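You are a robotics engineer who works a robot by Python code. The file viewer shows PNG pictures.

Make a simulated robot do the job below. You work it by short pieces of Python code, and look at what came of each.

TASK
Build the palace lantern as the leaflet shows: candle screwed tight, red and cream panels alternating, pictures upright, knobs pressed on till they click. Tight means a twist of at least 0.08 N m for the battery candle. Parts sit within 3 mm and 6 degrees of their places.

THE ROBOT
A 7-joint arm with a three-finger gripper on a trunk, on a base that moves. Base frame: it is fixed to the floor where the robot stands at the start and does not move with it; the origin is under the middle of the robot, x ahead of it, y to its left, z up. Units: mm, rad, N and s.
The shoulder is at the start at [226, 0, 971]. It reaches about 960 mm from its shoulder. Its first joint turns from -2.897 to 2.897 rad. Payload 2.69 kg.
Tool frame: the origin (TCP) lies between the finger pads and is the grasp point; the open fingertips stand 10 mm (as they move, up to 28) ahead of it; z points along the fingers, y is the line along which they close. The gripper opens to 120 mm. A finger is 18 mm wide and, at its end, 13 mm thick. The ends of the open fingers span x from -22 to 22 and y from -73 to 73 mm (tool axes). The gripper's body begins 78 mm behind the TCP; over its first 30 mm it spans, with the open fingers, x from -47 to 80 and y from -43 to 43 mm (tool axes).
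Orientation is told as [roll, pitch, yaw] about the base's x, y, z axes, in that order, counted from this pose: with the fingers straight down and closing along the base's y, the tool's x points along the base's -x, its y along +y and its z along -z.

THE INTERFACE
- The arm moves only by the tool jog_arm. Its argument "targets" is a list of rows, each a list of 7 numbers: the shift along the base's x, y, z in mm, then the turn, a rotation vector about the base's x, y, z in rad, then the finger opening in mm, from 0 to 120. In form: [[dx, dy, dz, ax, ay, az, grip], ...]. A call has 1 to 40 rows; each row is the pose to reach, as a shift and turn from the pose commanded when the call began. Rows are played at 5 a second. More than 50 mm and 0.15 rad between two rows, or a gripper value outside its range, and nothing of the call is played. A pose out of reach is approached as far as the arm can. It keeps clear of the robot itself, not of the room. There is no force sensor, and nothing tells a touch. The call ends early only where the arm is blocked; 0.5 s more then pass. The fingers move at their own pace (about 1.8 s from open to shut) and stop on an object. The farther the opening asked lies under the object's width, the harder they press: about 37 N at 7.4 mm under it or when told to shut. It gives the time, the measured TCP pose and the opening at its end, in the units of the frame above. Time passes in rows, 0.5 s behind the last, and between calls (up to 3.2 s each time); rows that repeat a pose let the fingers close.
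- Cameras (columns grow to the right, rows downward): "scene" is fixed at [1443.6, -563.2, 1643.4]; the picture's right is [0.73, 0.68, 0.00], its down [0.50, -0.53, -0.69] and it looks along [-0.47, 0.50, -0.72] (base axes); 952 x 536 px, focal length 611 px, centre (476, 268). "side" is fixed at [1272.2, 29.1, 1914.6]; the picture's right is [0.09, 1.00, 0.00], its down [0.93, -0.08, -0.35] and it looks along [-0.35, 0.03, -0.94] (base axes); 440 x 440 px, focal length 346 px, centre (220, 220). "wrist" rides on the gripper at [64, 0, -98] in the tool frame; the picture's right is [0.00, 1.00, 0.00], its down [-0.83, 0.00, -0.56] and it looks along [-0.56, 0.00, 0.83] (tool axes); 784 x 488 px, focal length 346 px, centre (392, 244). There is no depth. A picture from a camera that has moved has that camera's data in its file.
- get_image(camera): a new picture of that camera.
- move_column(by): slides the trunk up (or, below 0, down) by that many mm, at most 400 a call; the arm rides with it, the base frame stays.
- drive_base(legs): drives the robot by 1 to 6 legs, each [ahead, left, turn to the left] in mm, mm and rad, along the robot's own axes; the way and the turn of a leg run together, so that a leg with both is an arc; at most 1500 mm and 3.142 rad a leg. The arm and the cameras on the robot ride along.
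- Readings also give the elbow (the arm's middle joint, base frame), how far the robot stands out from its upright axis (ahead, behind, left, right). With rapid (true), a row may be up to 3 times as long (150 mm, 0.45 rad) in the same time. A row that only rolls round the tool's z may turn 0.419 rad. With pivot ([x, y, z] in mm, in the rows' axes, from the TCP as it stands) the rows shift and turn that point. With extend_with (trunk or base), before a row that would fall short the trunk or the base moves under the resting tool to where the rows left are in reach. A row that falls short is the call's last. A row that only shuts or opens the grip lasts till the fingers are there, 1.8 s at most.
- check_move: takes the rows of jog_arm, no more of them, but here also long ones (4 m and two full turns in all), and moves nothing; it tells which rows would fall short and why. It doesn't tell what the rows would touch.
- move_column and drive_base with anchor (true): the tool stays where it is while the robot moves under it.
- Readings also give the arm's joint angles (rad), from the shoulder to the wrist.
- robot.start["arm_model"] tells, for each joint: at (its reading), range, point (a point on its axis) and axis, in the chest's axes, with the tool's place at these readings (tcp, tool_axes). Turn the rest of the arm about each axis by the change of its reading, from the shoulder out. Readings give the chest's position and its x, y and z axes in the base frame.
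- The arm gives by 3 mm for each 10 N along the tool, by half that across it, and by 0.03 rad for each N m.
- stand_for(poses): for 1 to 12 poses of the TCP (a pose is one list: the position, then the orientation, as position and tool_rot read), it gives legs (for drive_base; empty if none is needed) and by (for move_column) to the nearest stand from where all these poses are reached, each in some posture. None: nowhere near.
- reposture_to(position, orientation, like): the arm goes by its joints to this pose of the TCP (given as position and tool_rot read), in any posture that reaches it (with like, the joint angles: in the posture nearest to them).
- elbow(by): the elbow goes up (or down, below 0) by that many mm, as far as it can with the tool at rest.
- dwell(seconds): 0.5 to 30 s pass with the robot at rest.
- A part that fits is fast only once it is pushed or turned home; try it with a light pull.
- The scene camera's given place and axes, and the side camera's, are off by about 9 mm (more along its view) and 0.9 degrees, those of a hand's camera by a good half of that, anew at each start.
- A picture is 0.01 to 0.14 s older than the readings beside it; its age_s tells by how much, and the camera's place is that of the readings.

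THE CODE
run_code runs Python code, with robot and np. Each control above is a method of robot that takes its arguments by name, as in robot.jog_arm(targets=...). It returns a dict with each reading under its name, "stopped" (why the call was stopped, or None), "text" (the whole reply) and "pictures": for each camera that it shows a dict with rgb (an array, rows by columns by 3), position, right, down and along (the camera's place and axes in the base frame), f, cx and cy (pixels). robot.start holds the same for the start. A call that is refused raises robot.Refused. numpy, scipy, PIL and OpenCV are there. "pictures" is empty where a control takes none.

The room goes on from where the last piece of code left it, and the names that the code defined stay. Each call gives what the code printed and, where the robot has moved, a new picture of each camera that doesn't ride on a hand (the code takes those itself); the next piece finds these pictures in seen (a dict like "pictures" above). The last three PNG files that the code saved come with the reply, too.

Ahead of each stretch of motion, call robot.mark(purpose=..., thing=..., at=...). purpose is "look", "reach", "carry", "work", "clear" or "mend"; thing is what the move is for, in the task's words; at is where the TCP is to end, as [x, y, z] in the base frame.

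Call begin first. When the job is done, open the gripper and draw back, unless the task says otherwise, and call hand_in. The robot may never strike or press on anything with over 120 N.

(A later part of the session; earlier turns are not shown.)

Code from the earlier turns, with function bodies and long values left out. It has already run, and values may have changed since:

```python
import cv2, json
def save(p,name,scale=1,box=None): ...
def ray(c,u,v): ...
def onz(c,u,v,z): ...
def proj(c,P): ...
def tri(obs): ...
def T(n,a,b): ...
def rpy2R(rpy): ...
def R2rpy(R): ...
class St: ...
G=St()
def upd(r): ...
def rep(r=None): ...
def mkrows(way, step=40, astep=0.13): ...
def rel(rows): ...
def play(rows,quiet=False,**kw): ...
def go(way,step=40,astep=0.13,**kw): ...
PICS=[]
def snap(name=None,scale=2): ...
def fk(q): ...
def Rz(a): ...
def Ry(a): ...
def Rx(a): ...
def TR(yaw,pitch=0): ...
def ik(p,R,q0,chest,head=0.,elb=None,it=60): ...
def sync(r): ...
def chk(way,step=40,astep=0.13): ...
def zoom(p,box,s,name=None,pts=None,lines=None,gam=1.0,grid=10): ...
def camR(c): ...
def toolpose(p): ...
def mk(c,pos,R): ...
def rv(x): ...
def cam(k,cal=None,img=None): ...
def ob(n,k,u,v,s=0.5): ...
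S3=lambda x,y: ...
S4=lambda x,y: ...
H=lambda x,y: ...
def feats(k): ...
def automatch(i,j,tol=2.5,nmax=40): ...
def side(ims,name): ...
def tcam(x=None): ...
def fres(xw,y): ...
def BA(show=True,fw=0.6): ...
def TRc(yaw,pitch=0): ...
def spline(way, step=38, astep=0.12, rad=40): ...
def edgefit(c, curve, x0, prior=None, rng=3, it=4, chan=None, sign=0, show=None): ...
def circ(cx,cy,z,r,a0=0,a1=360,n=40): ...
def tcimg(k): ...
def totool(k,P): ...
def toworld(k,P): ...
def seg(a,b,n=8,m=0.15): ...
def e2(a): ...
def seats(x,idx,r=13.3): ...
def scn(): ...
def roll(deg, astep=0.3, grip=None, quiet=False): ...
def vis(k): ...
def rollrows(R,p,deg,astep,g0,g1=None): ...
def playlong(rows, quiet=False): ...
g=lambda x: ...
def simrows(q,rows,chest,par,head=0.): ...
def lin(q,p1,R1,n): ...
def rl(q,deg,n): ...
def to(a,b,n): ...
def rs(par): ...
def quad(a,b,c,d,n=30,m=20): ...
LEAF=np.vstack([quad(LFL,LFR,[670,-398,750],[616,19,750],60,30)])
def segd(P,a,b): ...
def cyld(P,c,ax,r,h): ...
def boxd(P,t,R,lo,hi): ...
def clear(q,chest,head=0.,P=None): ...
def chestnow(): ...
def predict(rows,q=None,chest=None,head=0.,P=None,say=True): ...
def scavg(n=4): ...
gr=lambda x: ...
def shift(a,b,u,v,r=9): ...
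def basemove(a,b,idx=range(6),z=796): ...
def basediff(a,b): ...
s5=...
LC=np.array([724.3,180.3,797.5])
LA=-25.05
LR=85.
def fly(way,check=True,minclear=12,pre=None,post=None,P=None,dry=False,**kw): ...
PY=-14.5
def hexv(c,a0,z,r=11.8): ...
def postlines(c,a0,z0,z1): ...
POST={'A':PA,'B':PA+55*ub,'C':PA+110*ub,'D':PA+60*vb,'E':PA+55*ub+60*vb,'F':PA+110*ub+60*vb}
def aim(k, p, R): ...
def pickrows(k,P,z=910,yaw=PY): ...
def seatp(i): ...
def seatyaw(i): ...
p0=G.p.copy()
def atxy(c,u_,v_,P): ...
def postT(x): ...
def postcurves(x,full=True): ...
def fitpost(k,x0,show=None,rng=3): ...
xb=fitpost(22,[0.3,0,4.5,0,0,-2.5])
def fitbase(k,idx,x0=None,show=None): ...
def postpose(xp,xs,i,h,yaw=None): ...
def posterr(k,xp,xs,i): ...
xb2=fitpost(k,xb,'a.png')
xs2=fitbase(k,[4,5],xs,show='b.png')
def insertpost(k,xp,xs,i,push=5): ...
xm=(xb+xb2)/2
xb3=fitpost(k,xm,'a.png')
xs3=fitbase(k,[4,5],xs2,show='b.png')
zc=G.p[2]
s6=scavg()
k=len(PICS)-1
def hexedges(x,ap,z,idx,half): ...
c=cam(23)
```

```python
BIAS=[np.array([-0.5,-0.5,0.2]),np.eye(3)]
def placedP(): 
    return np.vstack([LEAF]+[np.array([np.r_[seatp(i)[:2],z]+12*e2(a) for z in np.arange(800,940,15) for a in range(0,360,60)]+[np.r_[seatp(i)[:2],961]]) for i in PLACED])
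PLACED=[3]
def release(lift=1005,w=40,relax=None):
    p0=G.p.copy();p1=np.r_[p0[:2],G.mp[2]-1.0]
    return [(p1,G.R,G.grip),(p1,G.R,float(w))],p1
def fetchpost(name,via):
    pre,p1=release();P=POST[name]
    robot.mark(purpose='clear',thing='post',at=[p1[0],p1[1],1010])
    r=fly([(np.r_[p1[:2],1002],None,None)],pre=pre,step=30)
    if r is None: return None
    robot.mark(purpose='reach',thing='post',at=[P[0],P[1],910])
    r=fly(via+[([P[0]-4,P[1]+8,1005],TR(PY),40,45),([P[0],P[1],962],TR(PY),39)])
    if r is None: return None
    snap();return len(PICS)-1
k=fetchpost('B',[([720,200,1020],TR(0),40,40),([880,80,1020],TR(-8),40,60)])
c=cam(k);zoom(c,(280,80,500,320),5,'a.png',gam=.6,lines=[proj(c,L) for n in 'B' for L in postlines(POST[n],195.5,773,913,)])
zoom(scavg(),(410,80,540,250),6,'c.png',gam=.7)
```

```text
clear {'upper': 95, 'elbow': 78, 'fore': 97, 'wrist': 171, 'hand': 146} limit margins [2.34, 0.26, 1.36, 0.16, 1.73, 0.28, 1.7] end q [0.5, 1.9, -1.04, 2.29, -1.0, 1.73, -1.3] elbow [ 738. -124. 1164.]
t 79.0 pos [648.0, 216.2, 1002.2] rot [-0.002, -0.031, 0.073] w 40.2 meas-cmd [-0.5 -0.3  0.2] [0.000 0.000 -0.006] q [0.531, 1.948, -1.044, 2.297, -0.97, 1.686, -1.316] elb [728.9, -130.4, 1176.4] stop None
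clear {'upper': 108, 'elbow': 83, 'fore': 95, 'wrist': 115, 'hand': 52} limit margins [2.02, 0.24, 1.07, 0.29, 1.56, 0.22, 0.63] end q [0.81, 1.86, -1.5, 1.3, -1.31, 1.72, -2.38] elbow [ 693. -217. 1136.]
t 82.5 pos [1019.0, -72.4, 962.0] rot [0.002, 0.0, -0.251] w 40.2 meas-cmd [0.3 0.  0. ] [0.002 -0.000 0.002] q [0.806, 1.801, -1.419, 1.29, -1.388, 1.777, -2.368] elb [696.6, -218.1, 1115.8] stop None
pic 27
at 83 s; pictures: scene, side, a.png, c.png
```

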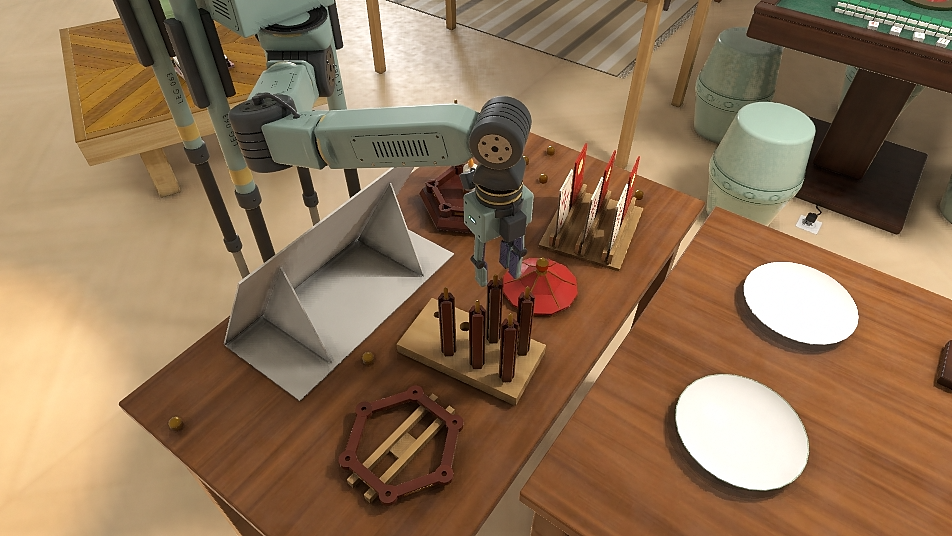

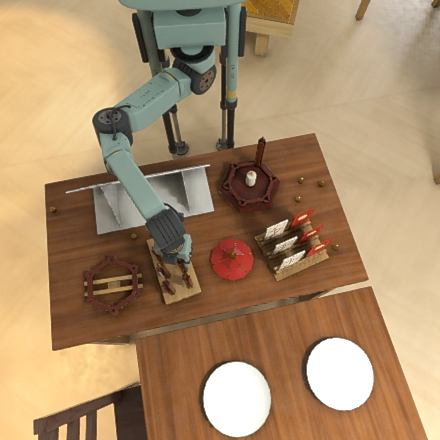

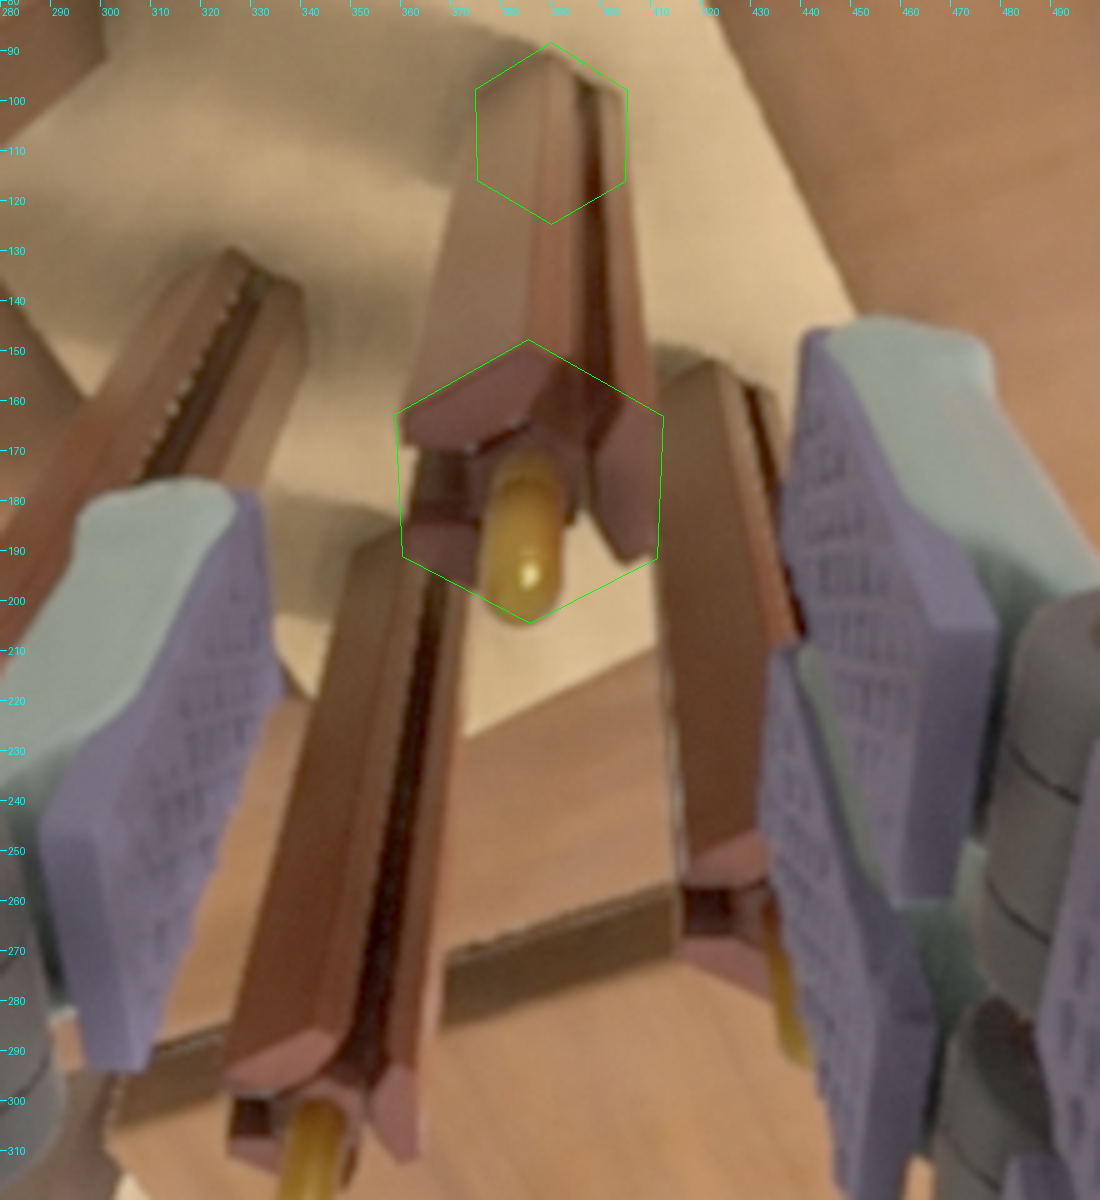

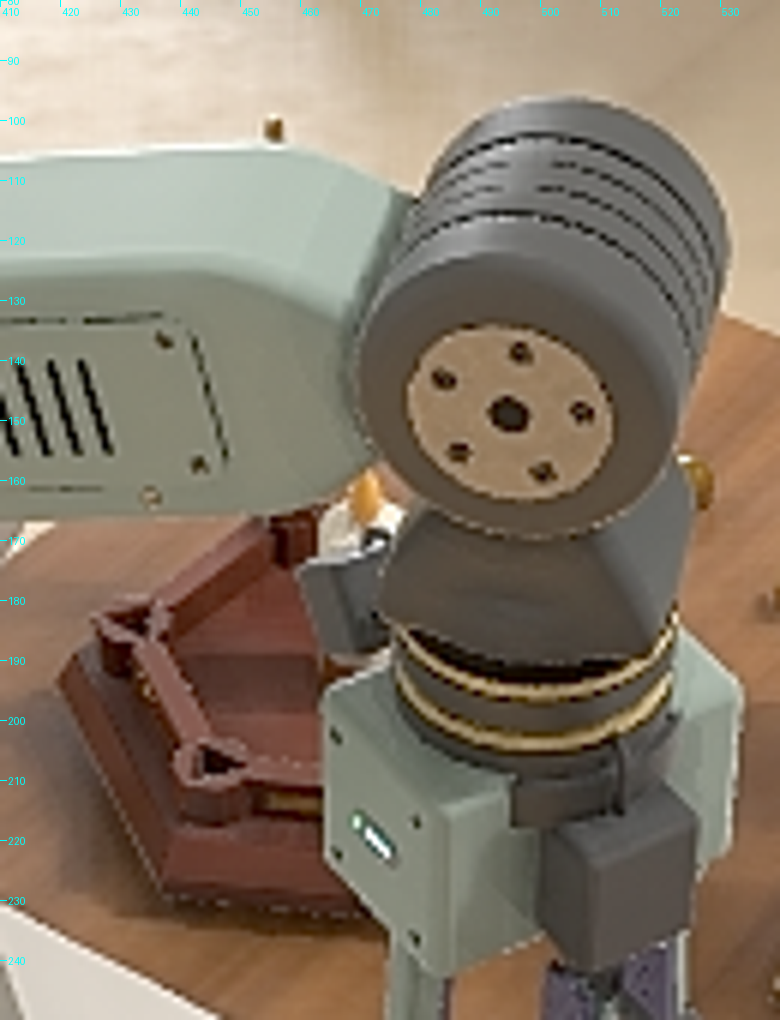

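```python
RV=13.2
def pickrows(k,P,z=910,yaw=PY):
    R=TR(yaw);p,Rc=aim(k,np.r_[P[:2],z],R)
    return mkrows([(p+[0,0,25],Rc,38,30),(p,Rc,37,13),(None,None,15)])
r=fly(None,pre=pickrows(k,POST['B']))
snap();k1=len(PICS)-1;xa=fitpost(k1,[0,0,0,0,0,-2.5])
robot.mark(purpose='carry',thing='post',at=[*map(float,seatp(2)[:2]),936])
go([(G.p+[0,0,24],None,None,8),(G.p+[0,0,40],None,None,16)])
snap();k2=len(PICS)-1;xb=fitpost(k2,xa,rng=6)
side([zoom(tcimg(k),(335,80,435,300),5.5,gam=.55,lines=[proj(tcimg(k),L) for L in postcurves(x)]) for k,x in((k1,xa),(k2,xb))],'a.png')
```

```text
clear {'upper': 84, 'elbow': 51, 'fore': 52, 'wrist': 188, 'hand': 145} limit margins [2.03, 0.37, 1.08, 1.2, 1.45, 0.26, 0.64] end q [0.83, 1.75, -1.49, 1.36, -1.41, 1.69, -2.34] elbow [ 695. -228. 1098.]
t 84.6 pos [1017.6, -72.9, 910.9] rot [0.0, 0.001, -0.261] w 23.0 meas-cmd [-0.6 -0.4  1.1] [0.002 0.000 -0.004] q [0.831, 1.731, -1.466, 1.358, -1.433, 1.705, -2.337] elb [696.2, -228.8, 1091.8] stop None
pic 28
post in hand [-0.44, 0.26, -0.35, -0.23, -1.41, -2.5] 0.27 73
t 85.8 pos [1016.6, -72.4, 951.0] rot [0.0, 0.001, -0.261] w 23.0 meas-cmd [-1.6  0.1  1.2] [0.002 0.000 -0.004] q [0.819, 1.785, -1.429, 1.318, -1.395, 1.758, -2.351] elb [698.3, -221.5, 1110.9] stop None
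pic 29
post in hand [-0.6, -0.19, 0.05, 0.4, -0.58, -2.37] 0.24 74
at 86 s; pictures: scene, side, a.png
```

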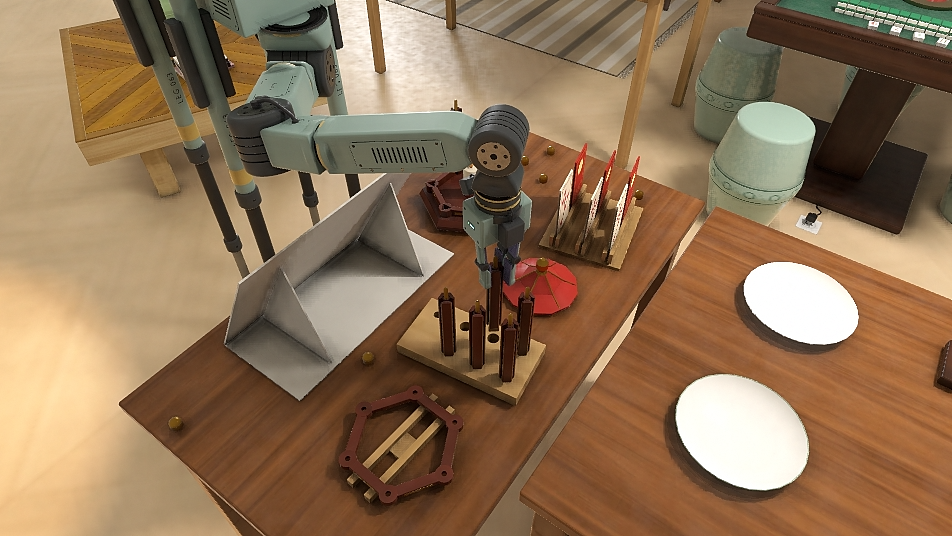

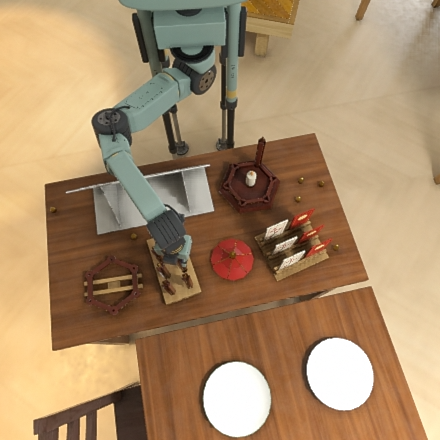

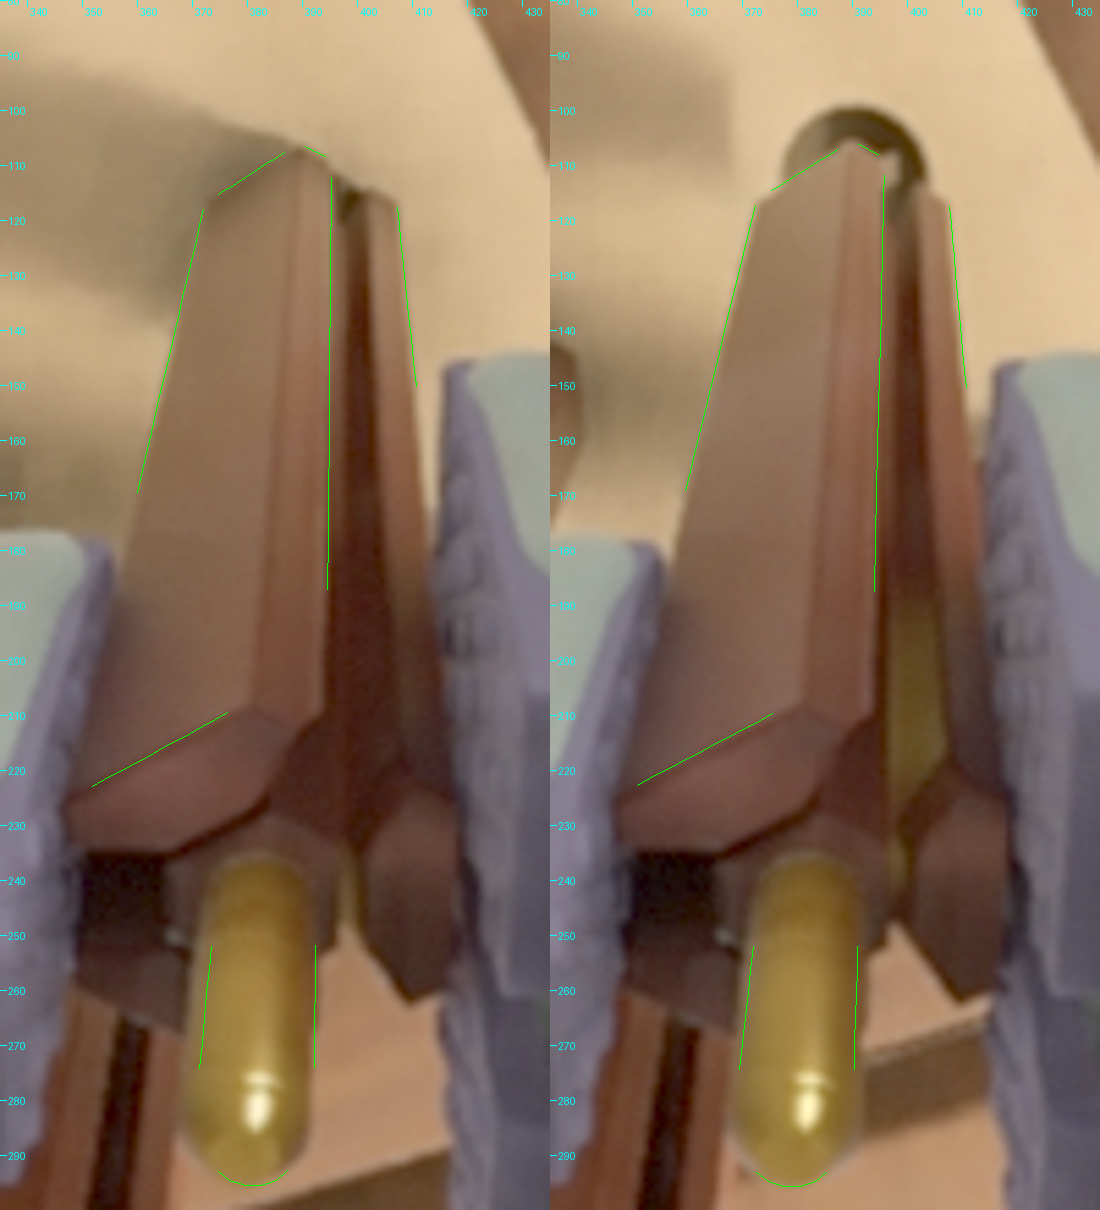

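```python
from matplotlib.path import Path as MP
def handmask(uv,w=23):
    d=(w-23)*1.45
    polys=[[(318-d,172),(360-d,172),(352-d,300),(320-d,470),(140-d,470),(255-d,240)],[(410+d,140),(458+d,140),(515+d,200),(630+d,440),(410+d,440)],[(0,445),(784,445),(784,488),(0,488)]]
    m=np.zeros(len(uv),bool)
    for p in polys: m|=MP(p).contains_points(uv)
    return m
def occl(c,P,cyl):
    o=np.array(c['position']);m=np.zeros(len(P),bool)
    for (x,y,z0,z1,r) in cyl:
        for z in np.arange(z0,z1+1,4.):
            t=(z-o[2])/(P[:,2]-o[2]);Q=o+(P-o)*t[:,None];m|=(t<1.001)&(t>0)&(np.hypot(Q[:,0]-x,Q[:,1]-y)<r)
    return m
def basecurves(x):
    return seats([x[0],x[1],LC[2],x[2],LR],range(6),11.5)+hexedges(x,80.4,797.5,range(6),24)+hexedges(x,68.6,797.5,range(6),22)+hexedges(x,99.7,749,range(6),45)
def fitbase2(k,show=None,held=True,extra=[]):
    c=cam(k);x0=[LC[0],LC[1],LA];L=basecurves(x0);keep=[]
    cyl=[(*LC[:2],780,872,20)]+[(*seatp(i)[:2],797,962,16) for i in PLACED]+extra
    if held: t=c['tp'];cyl.append((t[0],t[1],t[2]-155,t[2]+25,18))
    for j,l in enumerate(L):
        uv=proj(c,l);bad=handmask(uv,PICS[k]['w'])|occl(c,l,cyl)|(uv[:,1]<3)
        if j>=30 and (c['position']-l.mean(0))@e2(LA+60*(j-30)+30)<-20: bad[:]=True
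        keep.append(np.where(~bad)[0])
    cv=lambda x:[l[kk] for l,kk in zip(basecurves(x),keep) if len(kk)>2]
    x,e,n=edgefit(c,cv,x0,prior=[1,1,.15],rng=2.2,it=4)
    if show: zoom(c,(180,20,620,320),3.6,show,gam=.6,lines=[proj(c,l) for l in cv(x)],grid=20)
    print('base',np.round(x,2).tolist(),e,n);return x
def carrypost(i,xp,via,h=25):
    xs=np.array([LC[0],LC[1],LA]);p,R=postpose(xp,xs,i,h);robot.mark(purpose='carry',thing='post',at=[float(p[0]),float(p[1]),float(p[2]-h)])
    return fly(via+[(p+[0,0,55],R,None,35),(p-BIAS[0],R,None)],P=placedP())
p0=G.p.copy()
r=carrypost(2,xb,[(p0+[-5,15,45],None,None,25),([900,110,1040],TR(-25),None,60),([790,250,1035],TR(-50),None,50)])
snap();k=len(PICS)-1
xb2=fitpost(k,xb,'a.png');xs2=fitbase2(k,'b.png');posterr(k,xb2,xs2,2)
```

```text
Traceback (most recent call last):
  File "code52", line 2, in <module>
    from matplotlib.path import Path as MP
ModuleNotFoundError: No module named 'matplotlib'
at 86 s; pictures: none, as the robot has not moved
```

```python
def handmask(uv,w=23):
    d=(w-23)*1.45
    polys=[[(318-d,172),(360-d,172),(352-d,300),(320-d,470),(140-d,470),(255-d,240)],[(410+d,140),(458+d,140),(515+d,200),(630+d,440),(410+d,440)],[(0,445),(784,445),(784,488),(0,488)]]
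    M=np.zeros((488,784),np.uint8)
    for p in polys: cv2.fillPoly(M,[np.array(p,np.int32)],1)
    return M[np.clip(uv[:,1].astype(int),0,487),np.clip(uv[:,0].astype(int),0,783)]>0
def occl(c,P,cyl):
    o=np.array(c['position']);m=np.zeros(len(P),bool)
    for (x,y,z0,z1,r) in cyl:
        for z in np.arange(z0,z1+1,4.):
            t=(z-o[2])/(P[:,2]-o[2]);Q=o+(P-o)*t[:,None];m|=(t<1.001)&(t>0)&(np.hypot(Q[:,0]-x,Q[:,1]-y)<r)
    return m
def basecurves(x):
    return seats([x[0],x[1],LC[2],x[2],LR],range(6),11.5)+hexedges(x,80.4,797.5,range(6),24)+hexedges(x,68.6,797.5,range(6),22)+hexedges(x,99.7,749,range(6),45)
def fitbase2(k,show=None,held=True,extra=[]):
    c=cam(k);x0=[LC[0],LC[1],LA];L=basecurves(x0);keep=[]
    cyl=[(*LC[:2],780,872,20)]+[(*seatp(i)[:2],797,962,16) for i in PLACED]+extra
    if held: t=c['tp'];cyl.append((t[0],t[1],t[2]-155,t[2]+25,18))
    for j,l in enumerate(L):
        uv=proj(c,l);bad=handmask(uv,PICS[k]['w'])|occl(c,l,cyl)|(uv[:,1]<3)
        if j>=30 and (c['position']-l.mean(0))@e2(LA+60*(j-30)+30)<-20: bad[:]=True
        keep.append(np.where(~bad)[0])
    cv=lambda x:[l[kk] for l,kk in zip(basecurves(x),keep) if len(kk)>2]
    x,e,n=edgefit(c,cv,x0,prior=[1,1,.15],rng=2.2,it=4)
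    if show: zoom(c,(180,20,620,320),3.6,show,gam=.6,lines=[proj(c,l) for l in cv(x)],grid=20)
    print('base',np.round(x,2).tolist(),e,n);return x
def carrypost(i,xp,via,h=25):
    xs=np.array([LC[0],LC[1],LA]);p,R=postpose(xp,xs,i,h);robot.mark(purpose='carry',thing='post',at=[float(p[0]),float(p[1]),float(p[2]-h)])
    return fly(via+[(p+[0,0,55],R,None,35),(p-BIAS[0],R,None)],P=placedP())
p0=G.p.copy()
r=carrypost(2,xb,[(p0+[-5,15,45],None,None,25),([900,110,1040],TR(-25),None,60),([790,250,1035],TR(-50),None,50)])
snap();k=len(PICS)-1
xb2=fitpost(k,xb,'a.png');xs2=fitbase2(k,'b.png');posterr(k,xb2,xs2,2)
```

```text
clear {'upper': 81, 'elbow': 63, 'fore': 79, 'wrist': 99, 'hand': 30} limit margins [2.05, 0.18, 1.13, 0.46, 1.48, 0.22, 0.65] end q [0.39, 1.86, -1.26, 2.1, -1.16, 1.68, -0.39] elbow [ 760.  -89. 1144.]
t 89.5 pos [717.8, 266.5, 959.2] rot [-0.007, 0.003, -0.973] w 23.0 meas-cmd [ 0.5  0.4 -0.7] [0.000 0.005 -0.002] q [0.405, 1.895, -1.281, 2.101, -1.136, 1.642, -0.408] elb [754.3, -88.8, 1156.5] stop None
pic 30
post in hand [-0.64, 0.22, 0.05, -0.04, -1.42, -2.31] 0.26 75
base [724.59, 179.91, -25.11] 0.5 64
tenon tip [-1.   1.   6.6] foot [-0.8  1.  24.6] top [  0.3   1.2 164.6] yaw err 0.9
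at 89 s; pictures: scene, side, a.png, b.png
```

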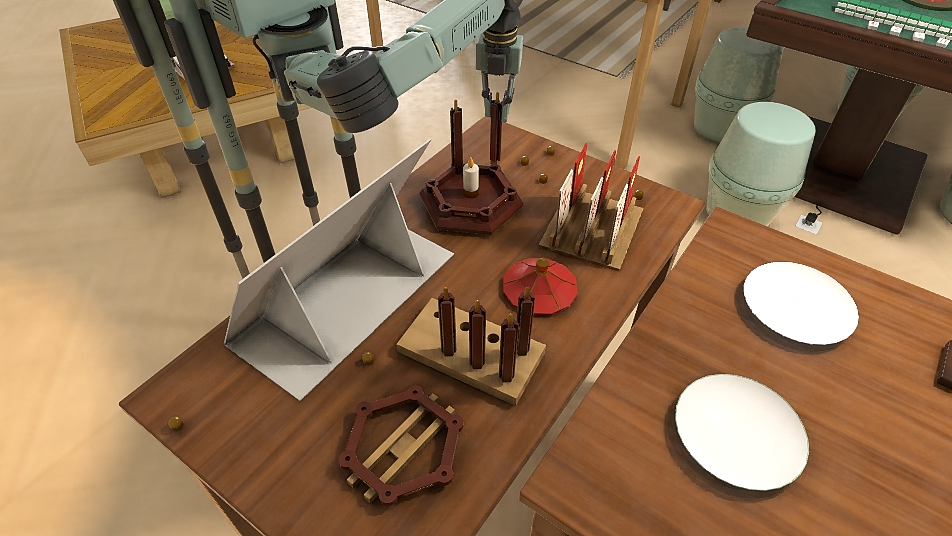

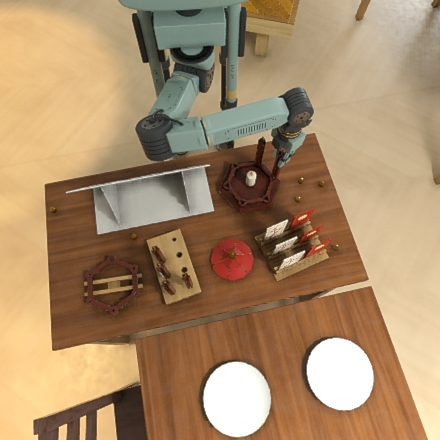

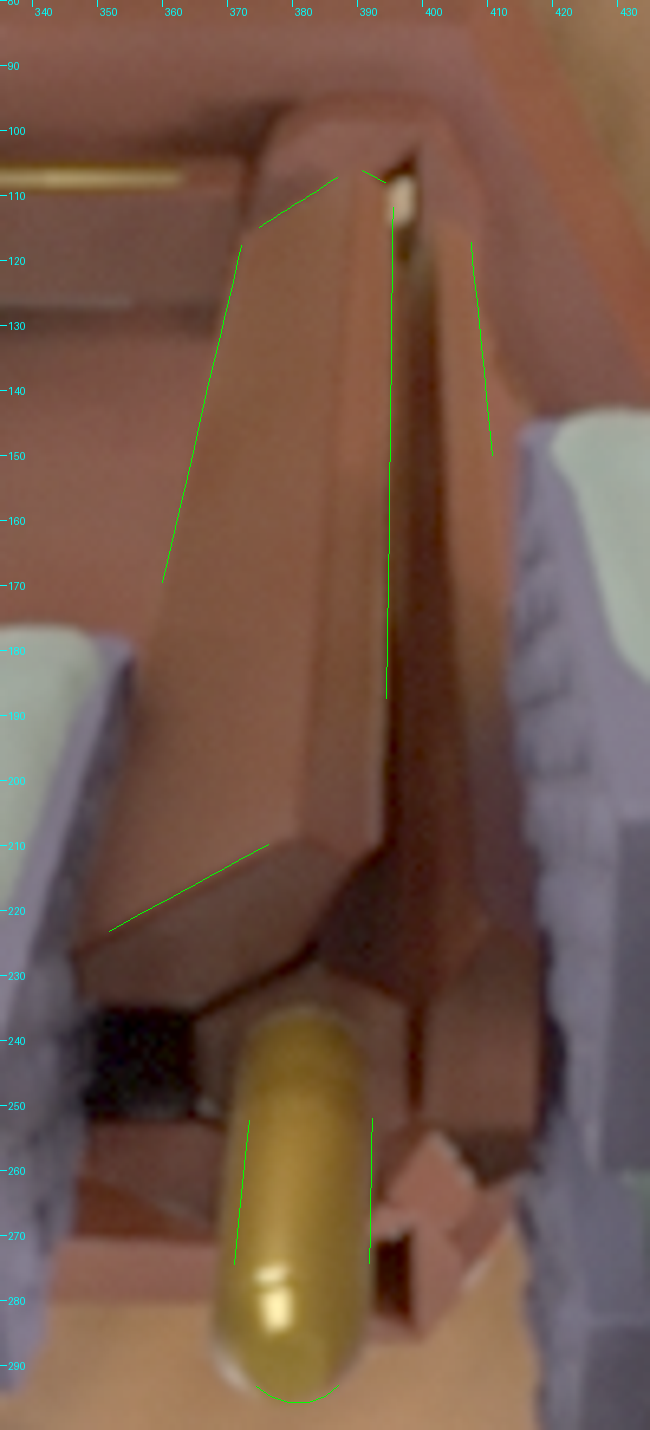

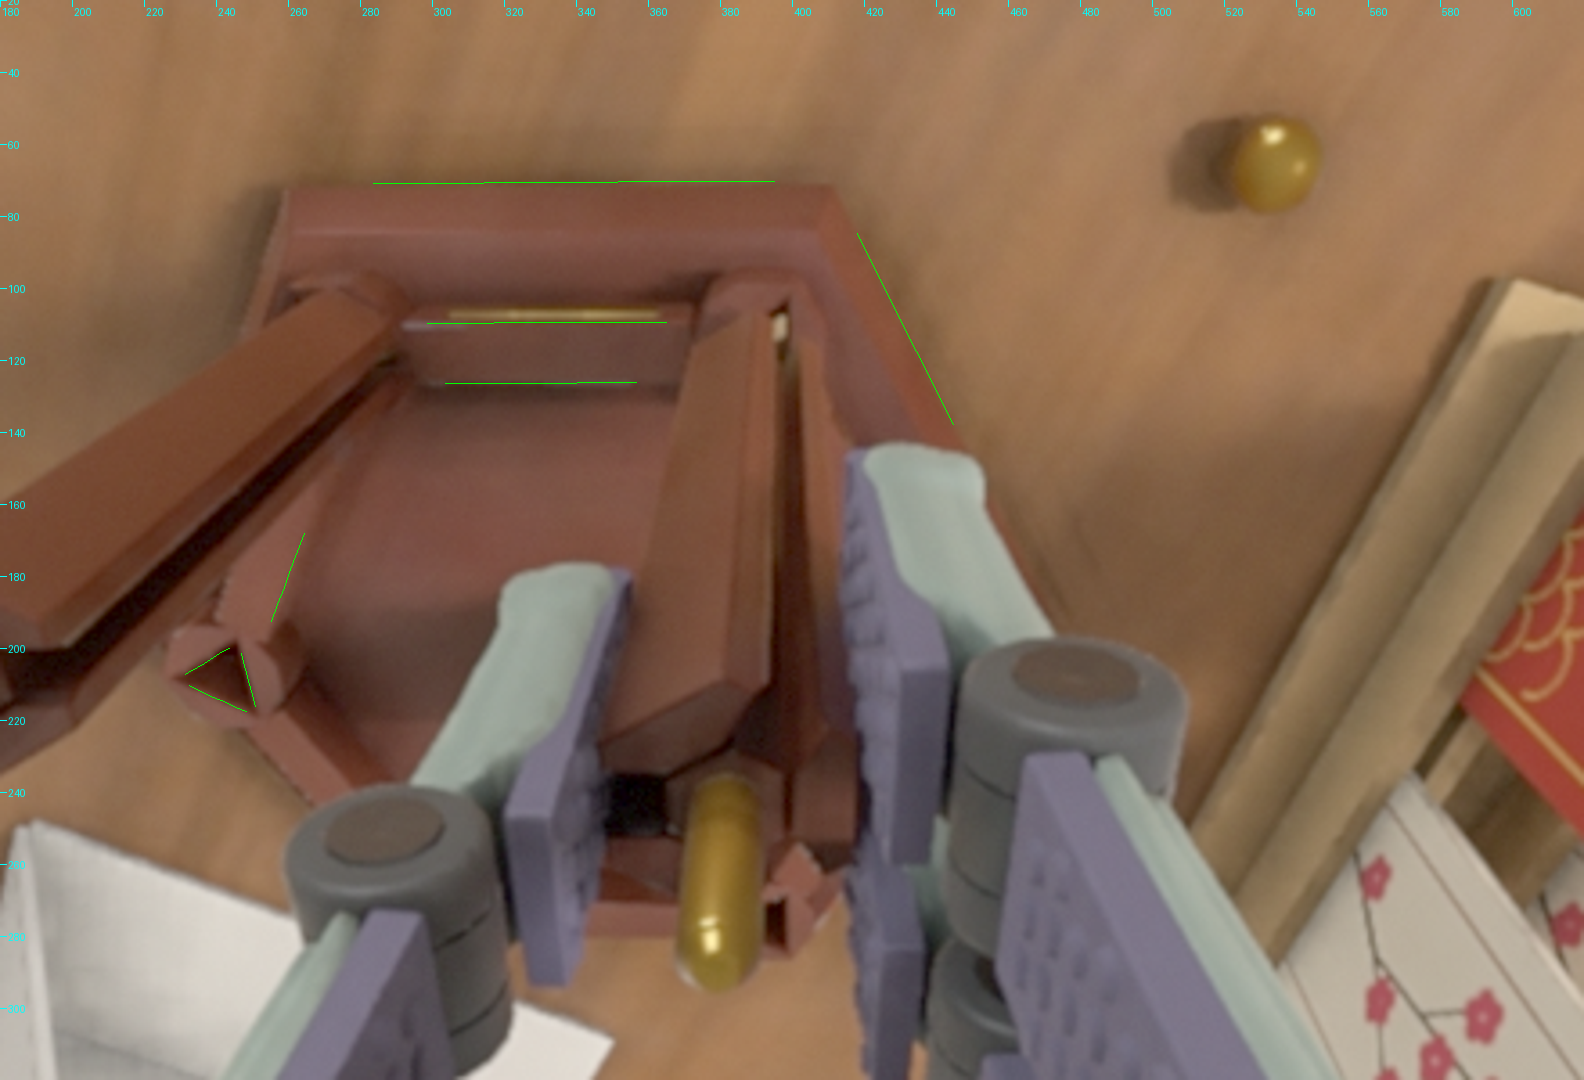

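```python
def cycle(kprev,xp,xs,iprev,name,i,viaout,viain):
    if not insertpost(kprev,xp,xs,iprev,push=4): return None
    if abs(G.mp[2]-935.8)>1.3: print('not seated?');return None
    PLACED.append(iprev)
    k=fetchpost(name,viaout)
    if k is None: return None
    c=cam(k);xw=edgefit(tcimg(k),postcurves,[*totool(k,POST[name])[:2],0,0,0,totool(k,POST[name])[2]],prior=[2,2,2,2,2,.3],rng=3,it=5)
    Pm=toworld(k,postT(xw[0])[0]);print('post seen at',Pm,'expected',POST[name],xw[1:])
    if np.linalg.norm(Pm[:2]-POST[name][:2])>2: return None
    if fly(None,pre=pickrows(k,(Pm+POST[name])/2)) is None or abs(G.w-23)>1: return None
    robot.mark(purpose='carry',thing='post',at=[*map(float,seatp(i)[:2]),936])
    go([(G.p+[0,0,24],None,None,8),(G.p+[0,0,40],None,None,16)])
    snap();k2=len(PICS)-1;xb=fitpost(k2,[0,0,0,0,0,-2.5],rng=6)
    if xb[2]**2+xb[3]**2>9: print('tilted');fitpost(k2,xb,'a.png');return None
    if carrypost(i,xb,viain(G.p.copy())) is None: return None
    snap();k=len(PICS)-1
    xb2=fitpost(k,xb,'a.png');xs2=fitbase2(k,'b.png');posterr(k,xb2,xs2,i)
    return k,(xb+xb2)/2,xs2,i
st=cycle(30,(xb+xb2)/2,xs2,2,'C',4,[([770,235,1020],TR(-45),40,40),([920,80,1020],TR(-25),40,60)],lambda p0:[(p0+[-15,25,40],None,None,25),([900,90,1040],TR(-30),None,60),([760,128,1045],TR(-48),None,50)])
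```

```text
t 90.4 pos [716.8, 264.6, 946.9] rot [-0.002, -0.001, -0.979] w 23.0 meas-cmd [-0.4 -0.4  0.6] [-0.001 0.005 0.001] q [0.41, 1.885, -1.304, 2.126, -1.164, 1.62, -0.393] elb [753.5, -94.1, 1148.5] stop None
give 0.7
t 91.5 pos [716.8, 264.7, 934.6] rot [0.0, -0.002, -0.98] w 23.0 meas-cmd [-0.4 -0.3  3.3] [-0.000 0.003 -0.000] q [0.408, 1.873, -1.332, 2.14, -1.189, 1.602, -0.387] elb [754.9, -93.7, 1145.8] stop None
give 3.4
clear {'upper': 82, 'elbow': 69, 'fore': 86, 'wrist': 187, 'hand': 172} limit margins [2.46, 0.26, 1.23, 0.43, 1.67, 0.27, 2.6] end q [0.38, 1.91, -1.18, 2.04, -1.09, 1.74, -0.4] elbow [ 754.  -86. 1161.]
t 93.6 pos [716.1, 263.6, 1003.1] rot [0.0, -0.002, -0.98] w 39.7 meas-cmd [-1.1 -1.4  1.1] [-0.000 0.003 -0.000] q [0.407, 1.95, -1.203, 2.044, -1.066, 1.702, -0.419] elb [747.4, -90.0, 1173.9] stop None
clear {'upper': 84, 'elbow': 61, 'fore': 82, 'wrist': 141, 'hand': 90} limit margins [2.12, 0.24, 1.0, 0.53, 1.53, 0.2, 0.51] end q [0.62, 1.86, -1.57, 1.0, -1.33, 1.73, -2.49] elbow [ 732. -163. 1132.]
t 97.0 pos [1072.2, -57.9, 963.5] rot [0.002, 0.006, -0.257] w 39.7 meas-cmd [ 0.5 -0.2  1.5] [0.003 0.005 -0.004] q [0.614, 1.789, -1.436, 0.986, -1.454, 1.806, -2.484] elb [735.5, -166.0, 1112.8] stop None
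pic 31
post seen at [1072.5  -58.4  913.1] expected [1071.7  -57.7  913. ] (0.27, 76)
clear {'upper': 49, 'elbow': 25, 'fore': 39, 'wrist': 242, 'hand': 199} limit margins [2.21, 0.39, 1.06, 0.98, 1.4, 0.23, 0.53] end q [0.65, 1.73, -1.5, 1.08, -1.46, 1.7, -2.45] elbow [ 734. -178. 1091.]
t 99.1 pos [1071.7, -57.6, 907.9] rot [-0.003, -0.009, -0.25] w 23.2 meas-cmd [-0.2 -0.  -0.5] [-0.002 -0.002 0.002] q [0.656, 1.716, -1.471, 1.089, -1.494, 1.719, -2.447] elb [733.6, -176.4, 1084.1] stop None
t 100.4 pos [1071.7, -57.8, 948.6] rot [-0.003, -0.009, -0.25] w 23.2 meas-cmd [-0.2 -0.2  0.2] [-0.002 -0.002 0.002] q [0.635, 1.772, -1.447, 1.033, -1.466, 1.773, -2.47] elb [736.5, -168.8, 1105.8] stop None
pic 32
post in hand [-2.09, 0.05, 2.3, 0.2, -0.91, -2.51] 0.27 78
clear {'upper': 65, 'elbow': 47, 'fore': 62, 'wrist': 96, 'hand': 34} limit margins [2.01, 0.18, 1.11, 0.1, 1.41, 0.21, 0.55] end q [0.83, 1.86, -1.05, 2.47, -0.99, 1.66, -0.43] elbow [ 682. -221. 1151.]
t 104.0 pos [653.1, 132.8, 959.8] rot [-0.001, -0.015, -0.978] w 23.2 meas-cmd [-0.8 -1.   0. ] [0.002 0.001 -0.001] q [0.874, 1.925, -1.068, 2.473, -0.969, 1.592, -0.473] elb [665.7, -223.3, 1171.3] stop None
pic 33
post in hand [-1.71, -0.05, 1.93, 0.3, -0.75, -2.78] 0.28 78
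base [724.04, 179.58, -25.05] 0.51 62
tenon tip [-0.5  0.3  6.9] foot [-0.5  0.4 24.9] top [ -0.7   0.4 164.9] yaw err -0.0
at 104 s; pictures: scene, side, a.png, b.png
```

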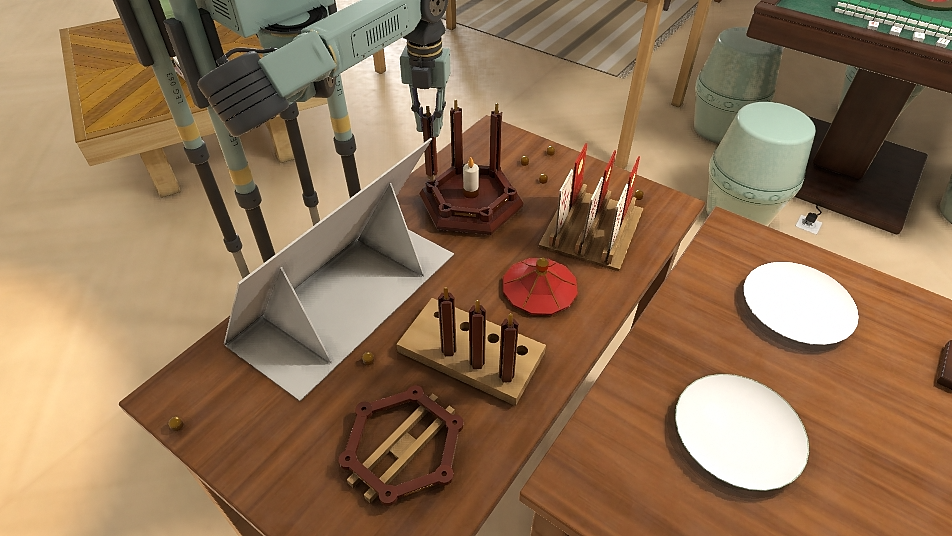

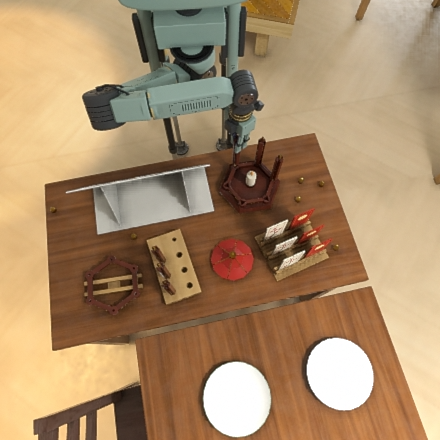

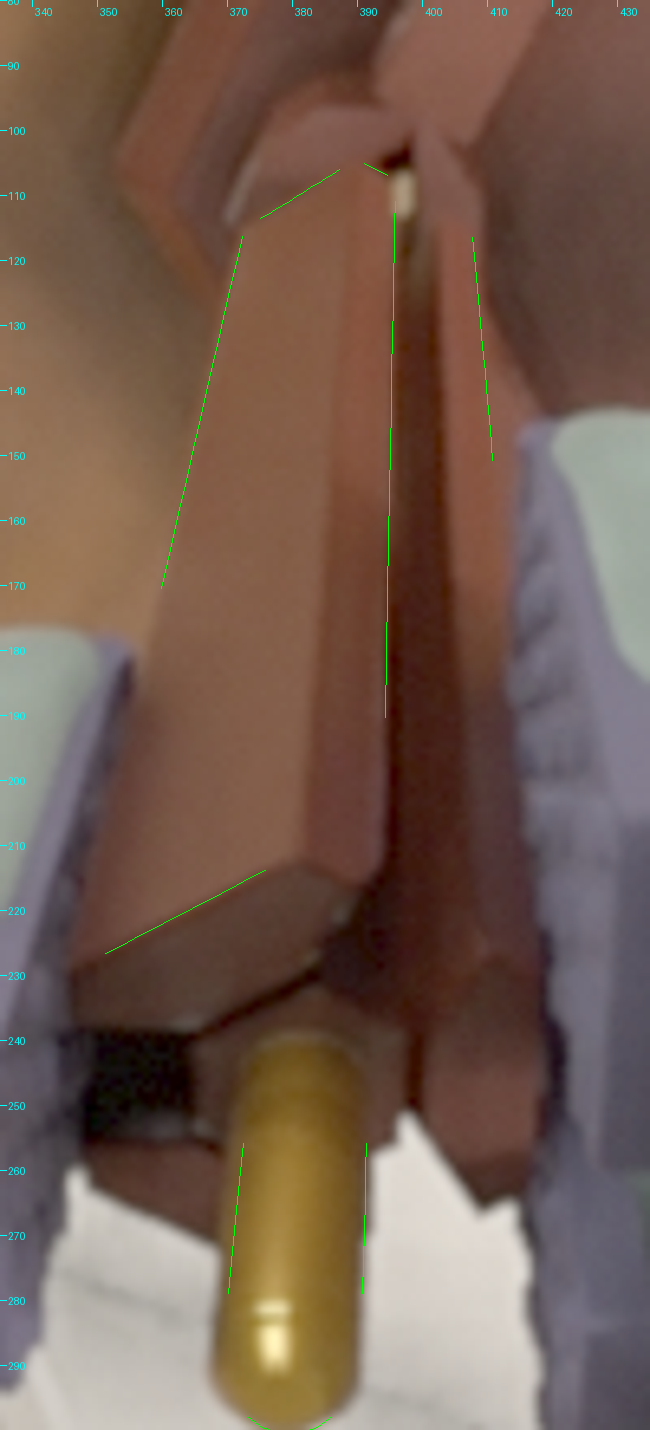

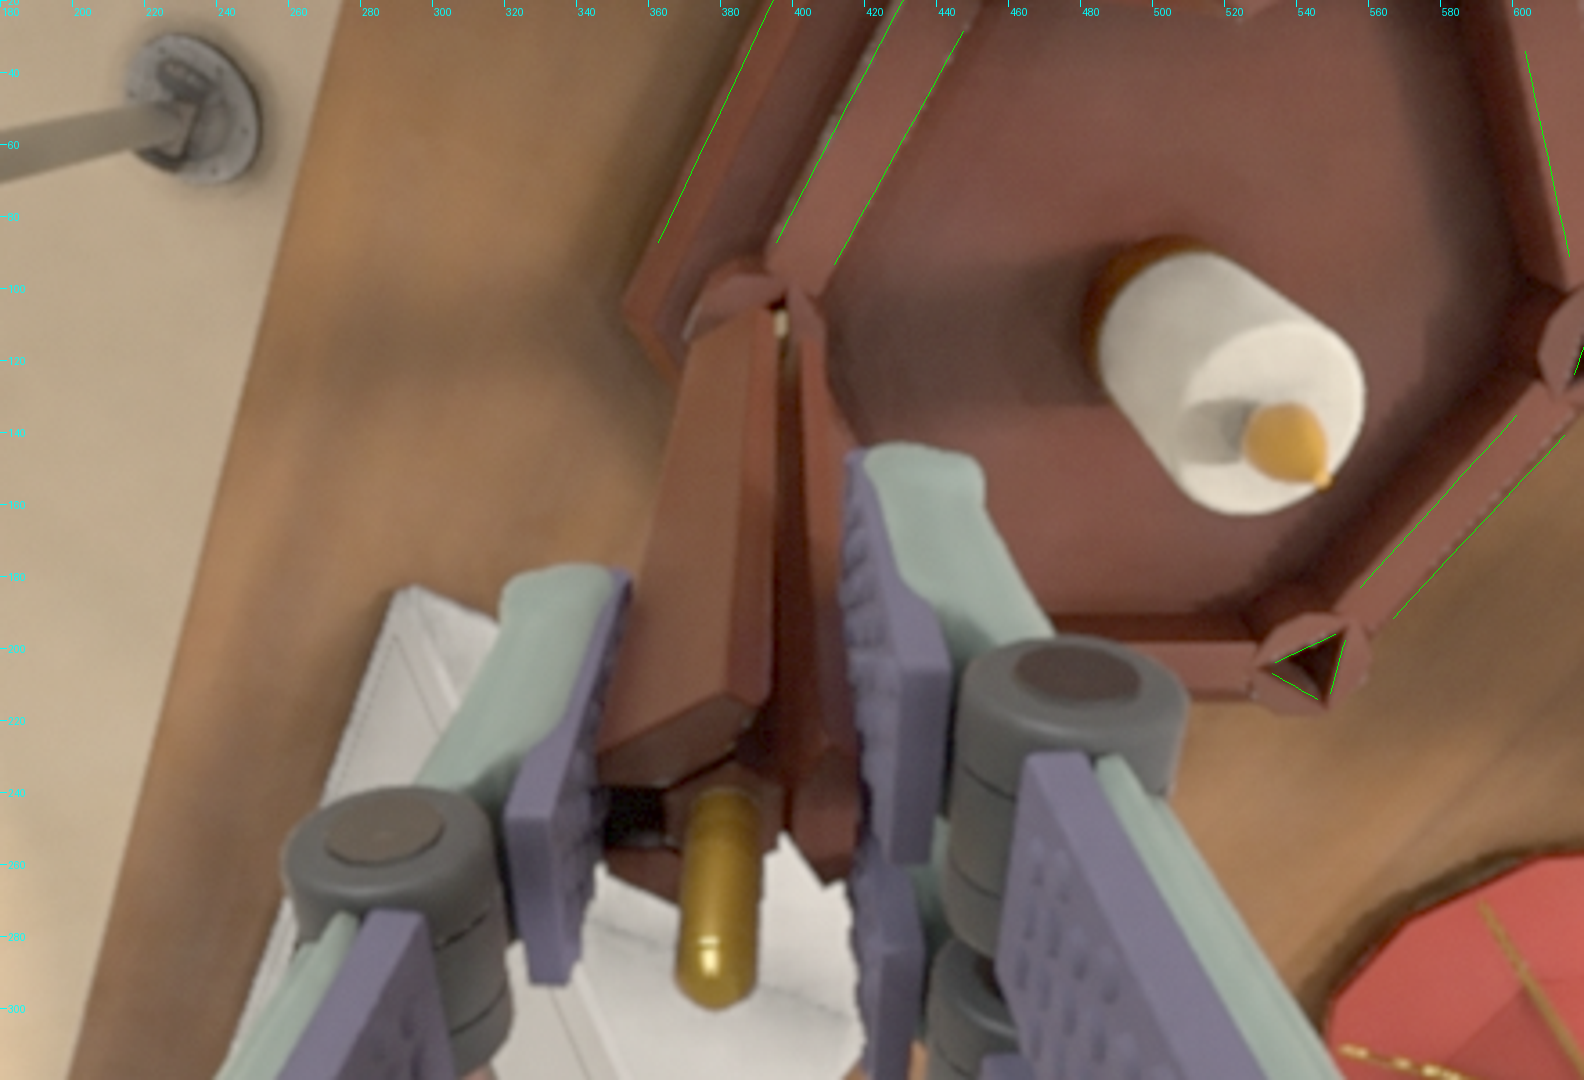

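```python
ZP=[908.3]
def cycle(st,name,i,viaout,viain,zg=910.5):
    kprev,xp,xs,iprev=st
    if not insertpost(kprev,xp,xs,iprev,push=4): return None
    if abs(G.mp[2]-ZP[0]-24.8)>1.5: print('not seated?');return None
    PLACED.append(iprev)
    if name is None: return None
    k=fetchpost(name,viaout)
    if k is None: return None
    return grabpost(k,name,i,viain,zg)
def grabpost(k,name,i,viain,zg=910.5):
    c=cam(k);xw=edgefit(tcimg(k),postcurves,[*totool(k,POST[name])[:2],0,0,0,totool(k,POST[name])[2]],prior=[2,2,2,2,2,.3],rng=3,it=5)
    Pm=toworld(k,postT(xw[0])[0]);print('post seen at',Pm,'expected',POST[name],xw[1:])
    if np.linalg.norm(Pm[:2]-POST[name][:2])>2: return None
    if fly(None,pre=pickrows(k,(Pm+POST[name])/2,zg),minclear=22) is None or abs(G.w-23)>1: return None
    snap();ZP[0]=cam(len(PICS)-1)['tp'][2]
    robot.mark(purpose='carry',thing='post',at=[*map(float,seatp(i)[:2]),936])
    go([(G.p+[0,0,24],None,None,8),(G.p+[0,0,40],None,None,16)])
    snap();k2=len(PICS)-1;xb=fitpost(k2,[0,0,0,0,0,ZP[0]-913],rng=6)
    if xb[2]**2+xb[3]**2>12: print('tilted');fitpost(k2,xb,'a.png');return None
    if carrypost(i,xb,viain(G.p.copy())) is None: return None
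    snap();k=len(PICS)-1
    xb2=fitpost(k,xb,'a.png');xs2=fitbase2(k,'b.png');posterr(k,xb2,xs2,i)
    return k,(xb+xb2)/2,xs2,i
x1=fitpost(32,[-1,0,1,0,0,-4.7]);x2=fitpost(33,x1);st=(33,(x1+x2)/2,st[2],4);posterr(*st)
st=cycle(st,'D',1,[([740,135,1025],TR(-45),40,40),([880,70,1020],TR(-25),40,60)],lambda p0:[(p0+[-10,20,40],None,None,25),([900,60,1030],TR(-5),None,60),([840,190,1020],TR(3),None,40)])
```

```text
post in hand [-0.84, 0.34, 1.42, -0.04, -1.85, -4.62] 0.28 76
post in hand [-0.65, 0.17, 1.21, 0.13, -1.15, -4.43] 0.27 77
tenon tip [-0.6  0.6  8.7] foot [-0.7  0.7 26.7] top [ -1.    1.4 166.7] yaw err 0.7
t 105.2 pos [653.7, 131.2, 944.9] rot [-0.006, -0.011, -0.991] w 23.2 meas-cmd [-1.3 -1.2  0.8] [-0.003 0.005 -0.002] q [0.878, 1.915, -1.11, 2.492, -1.004, 1.567, -0.459] elb [666.7, -225.7, 1169.0] stop None
give 0.9
t 106.2 pos [654.0, 131.7, 932.2] rot [-0.001, -0.012, -0.991] w 23.2 meas-cmd [-1.  -0.7  3.1] [-0.001 -0.000 -0.002] q [0.874, 1.904, -1.148, 2.513, -1.042, 1.545, -0.449] elb [672.8, -224.5, 1165.0] stop None
give 3.2
clear {'upper': 138, 'elbow': 124, 'fore': 136, 'wrist': 103, 'hand': 87} limit margins [1.99, 0.26, 1.42, 0.05, 1.81, 0.29, 2.55] end q [0.84, 1.9, -0.95, 2.39, -0.9, 1.72, -0.44] elbow [ 675. -219. 1166.]
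t 108.1 pos [655.7, 132.1, 1002.8] rot [-0.003, -0.01, -0.991] w 39.9 meas-cmd [ 0.7 -0.3  0.8] [-0.000 0.003 -0.002] q [0.88, 1.957, -0.963, 2.391, -0.871, 1.667, -0.485] elb [662.9, -221.8, 1184.6] stop None
clear {'upper': 137, 'elbow': 118, 'fore': 107, 'wrist': 103, 'hand': 28} limit margins [1.86, 0.23, 1.09, 0.19, 1.56, 0.21, 0.54] end q [1.01, 1.86, -1.47, 1.4, -1.3, 1.71, -2.46] elbow [ 645. -262. 1137.]
t 111.7 pos [981.5, -144.9, 961.4] rot [-0.001, 0.002, -0.253] w 39.9 meas-cmd [-0.2  0.  -0.6] [-0.000 0.002 0.000] q [0.998, 1.81, -1.41, 1.396, -1.358, 1.768, -2.45] elb [646.0, -264.3, 1120.0] stop None
pic 34
post seen at [ 981.3 -144.9  913. ] expected [ 981.7 -144.9  913. ] (0.36, 68)
clear {'upper': 131, 'elbow': 98, 'fore': 63, 'wrist': 143, 'hand': 99} limit margins [1.84, 0.36, 1.09, 1.1, 1.47, 0.27, 0.56] end q [1.02, 1.76, -1.48, 1.46, -1.4, 1.68, -2.43] elbow [ 646. -272. 1100.]
t 113.8 pos [982.3, -145.3, 910.3] rot [-0.001, 0.002, -0.253] w 23.1 meas-cmd [ 0.2 -1.1 -0.6] [-0.001 0.005 0.002] q [1.014, 1.744, -1.463, 1.452, -1.41, 1.7, -2.429] elb [646.6, -272.0, 1095.8] stop None
pic 35
t 115.0 pos [982.0, -143.1, 951.3] rot [-0.001, 0.002, -0.253] w 23.1 meas-cmd [-0.1  1.1  0.4] [-0.001 0.005 0.002] q [1.0, 1.798, -1.419, 1.41, -1.367, 1.752, -2.442] elb [649.3, -262.5, 1117.4] stop None
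pic 36
post in hand [0.42, 0.22, -0.27, -0.44, -0.57, -1.84] 0.26 76
clear {'upper': 84, 'elbow': 71, 'fore': 86, 'wrist': 99, 'hand': 41} limit margins [1.86, 0.21, 1.15, 0.59, 1.51, 0.23, 0.57] end q [0.51, 1.86, -1.31, 1.98, -1.2, 1.68, -1.69] elbow [ 747. -126. 1141.]
t 118.4 pos [794.2, 229.4, 961.1] rot [0.005, 0.006, 0.075] w 23.1 meas-cmd [-0.7  0.1  0.6] [0.001 0.004 -0.002] q [0.518, 1.908, -1.34, 1.972, -1.164, 1.635, -1.709] elb [738.9, -125.1, 1163.0] stop None
pic 37
post in hand [0.26, 0.16, -0.32, -0.43, -0.66, -1.81] 0.24 72
base [723.55, 179.42, -24.06] 0.5 72
tenon tip [1.  0.5 7.2] foot [ 1.1  0.5 25.2] top [  1.5   0.3 165.2] yaw err -0.8
at 118 s; pictures: scene, side, a.png, b.png
```

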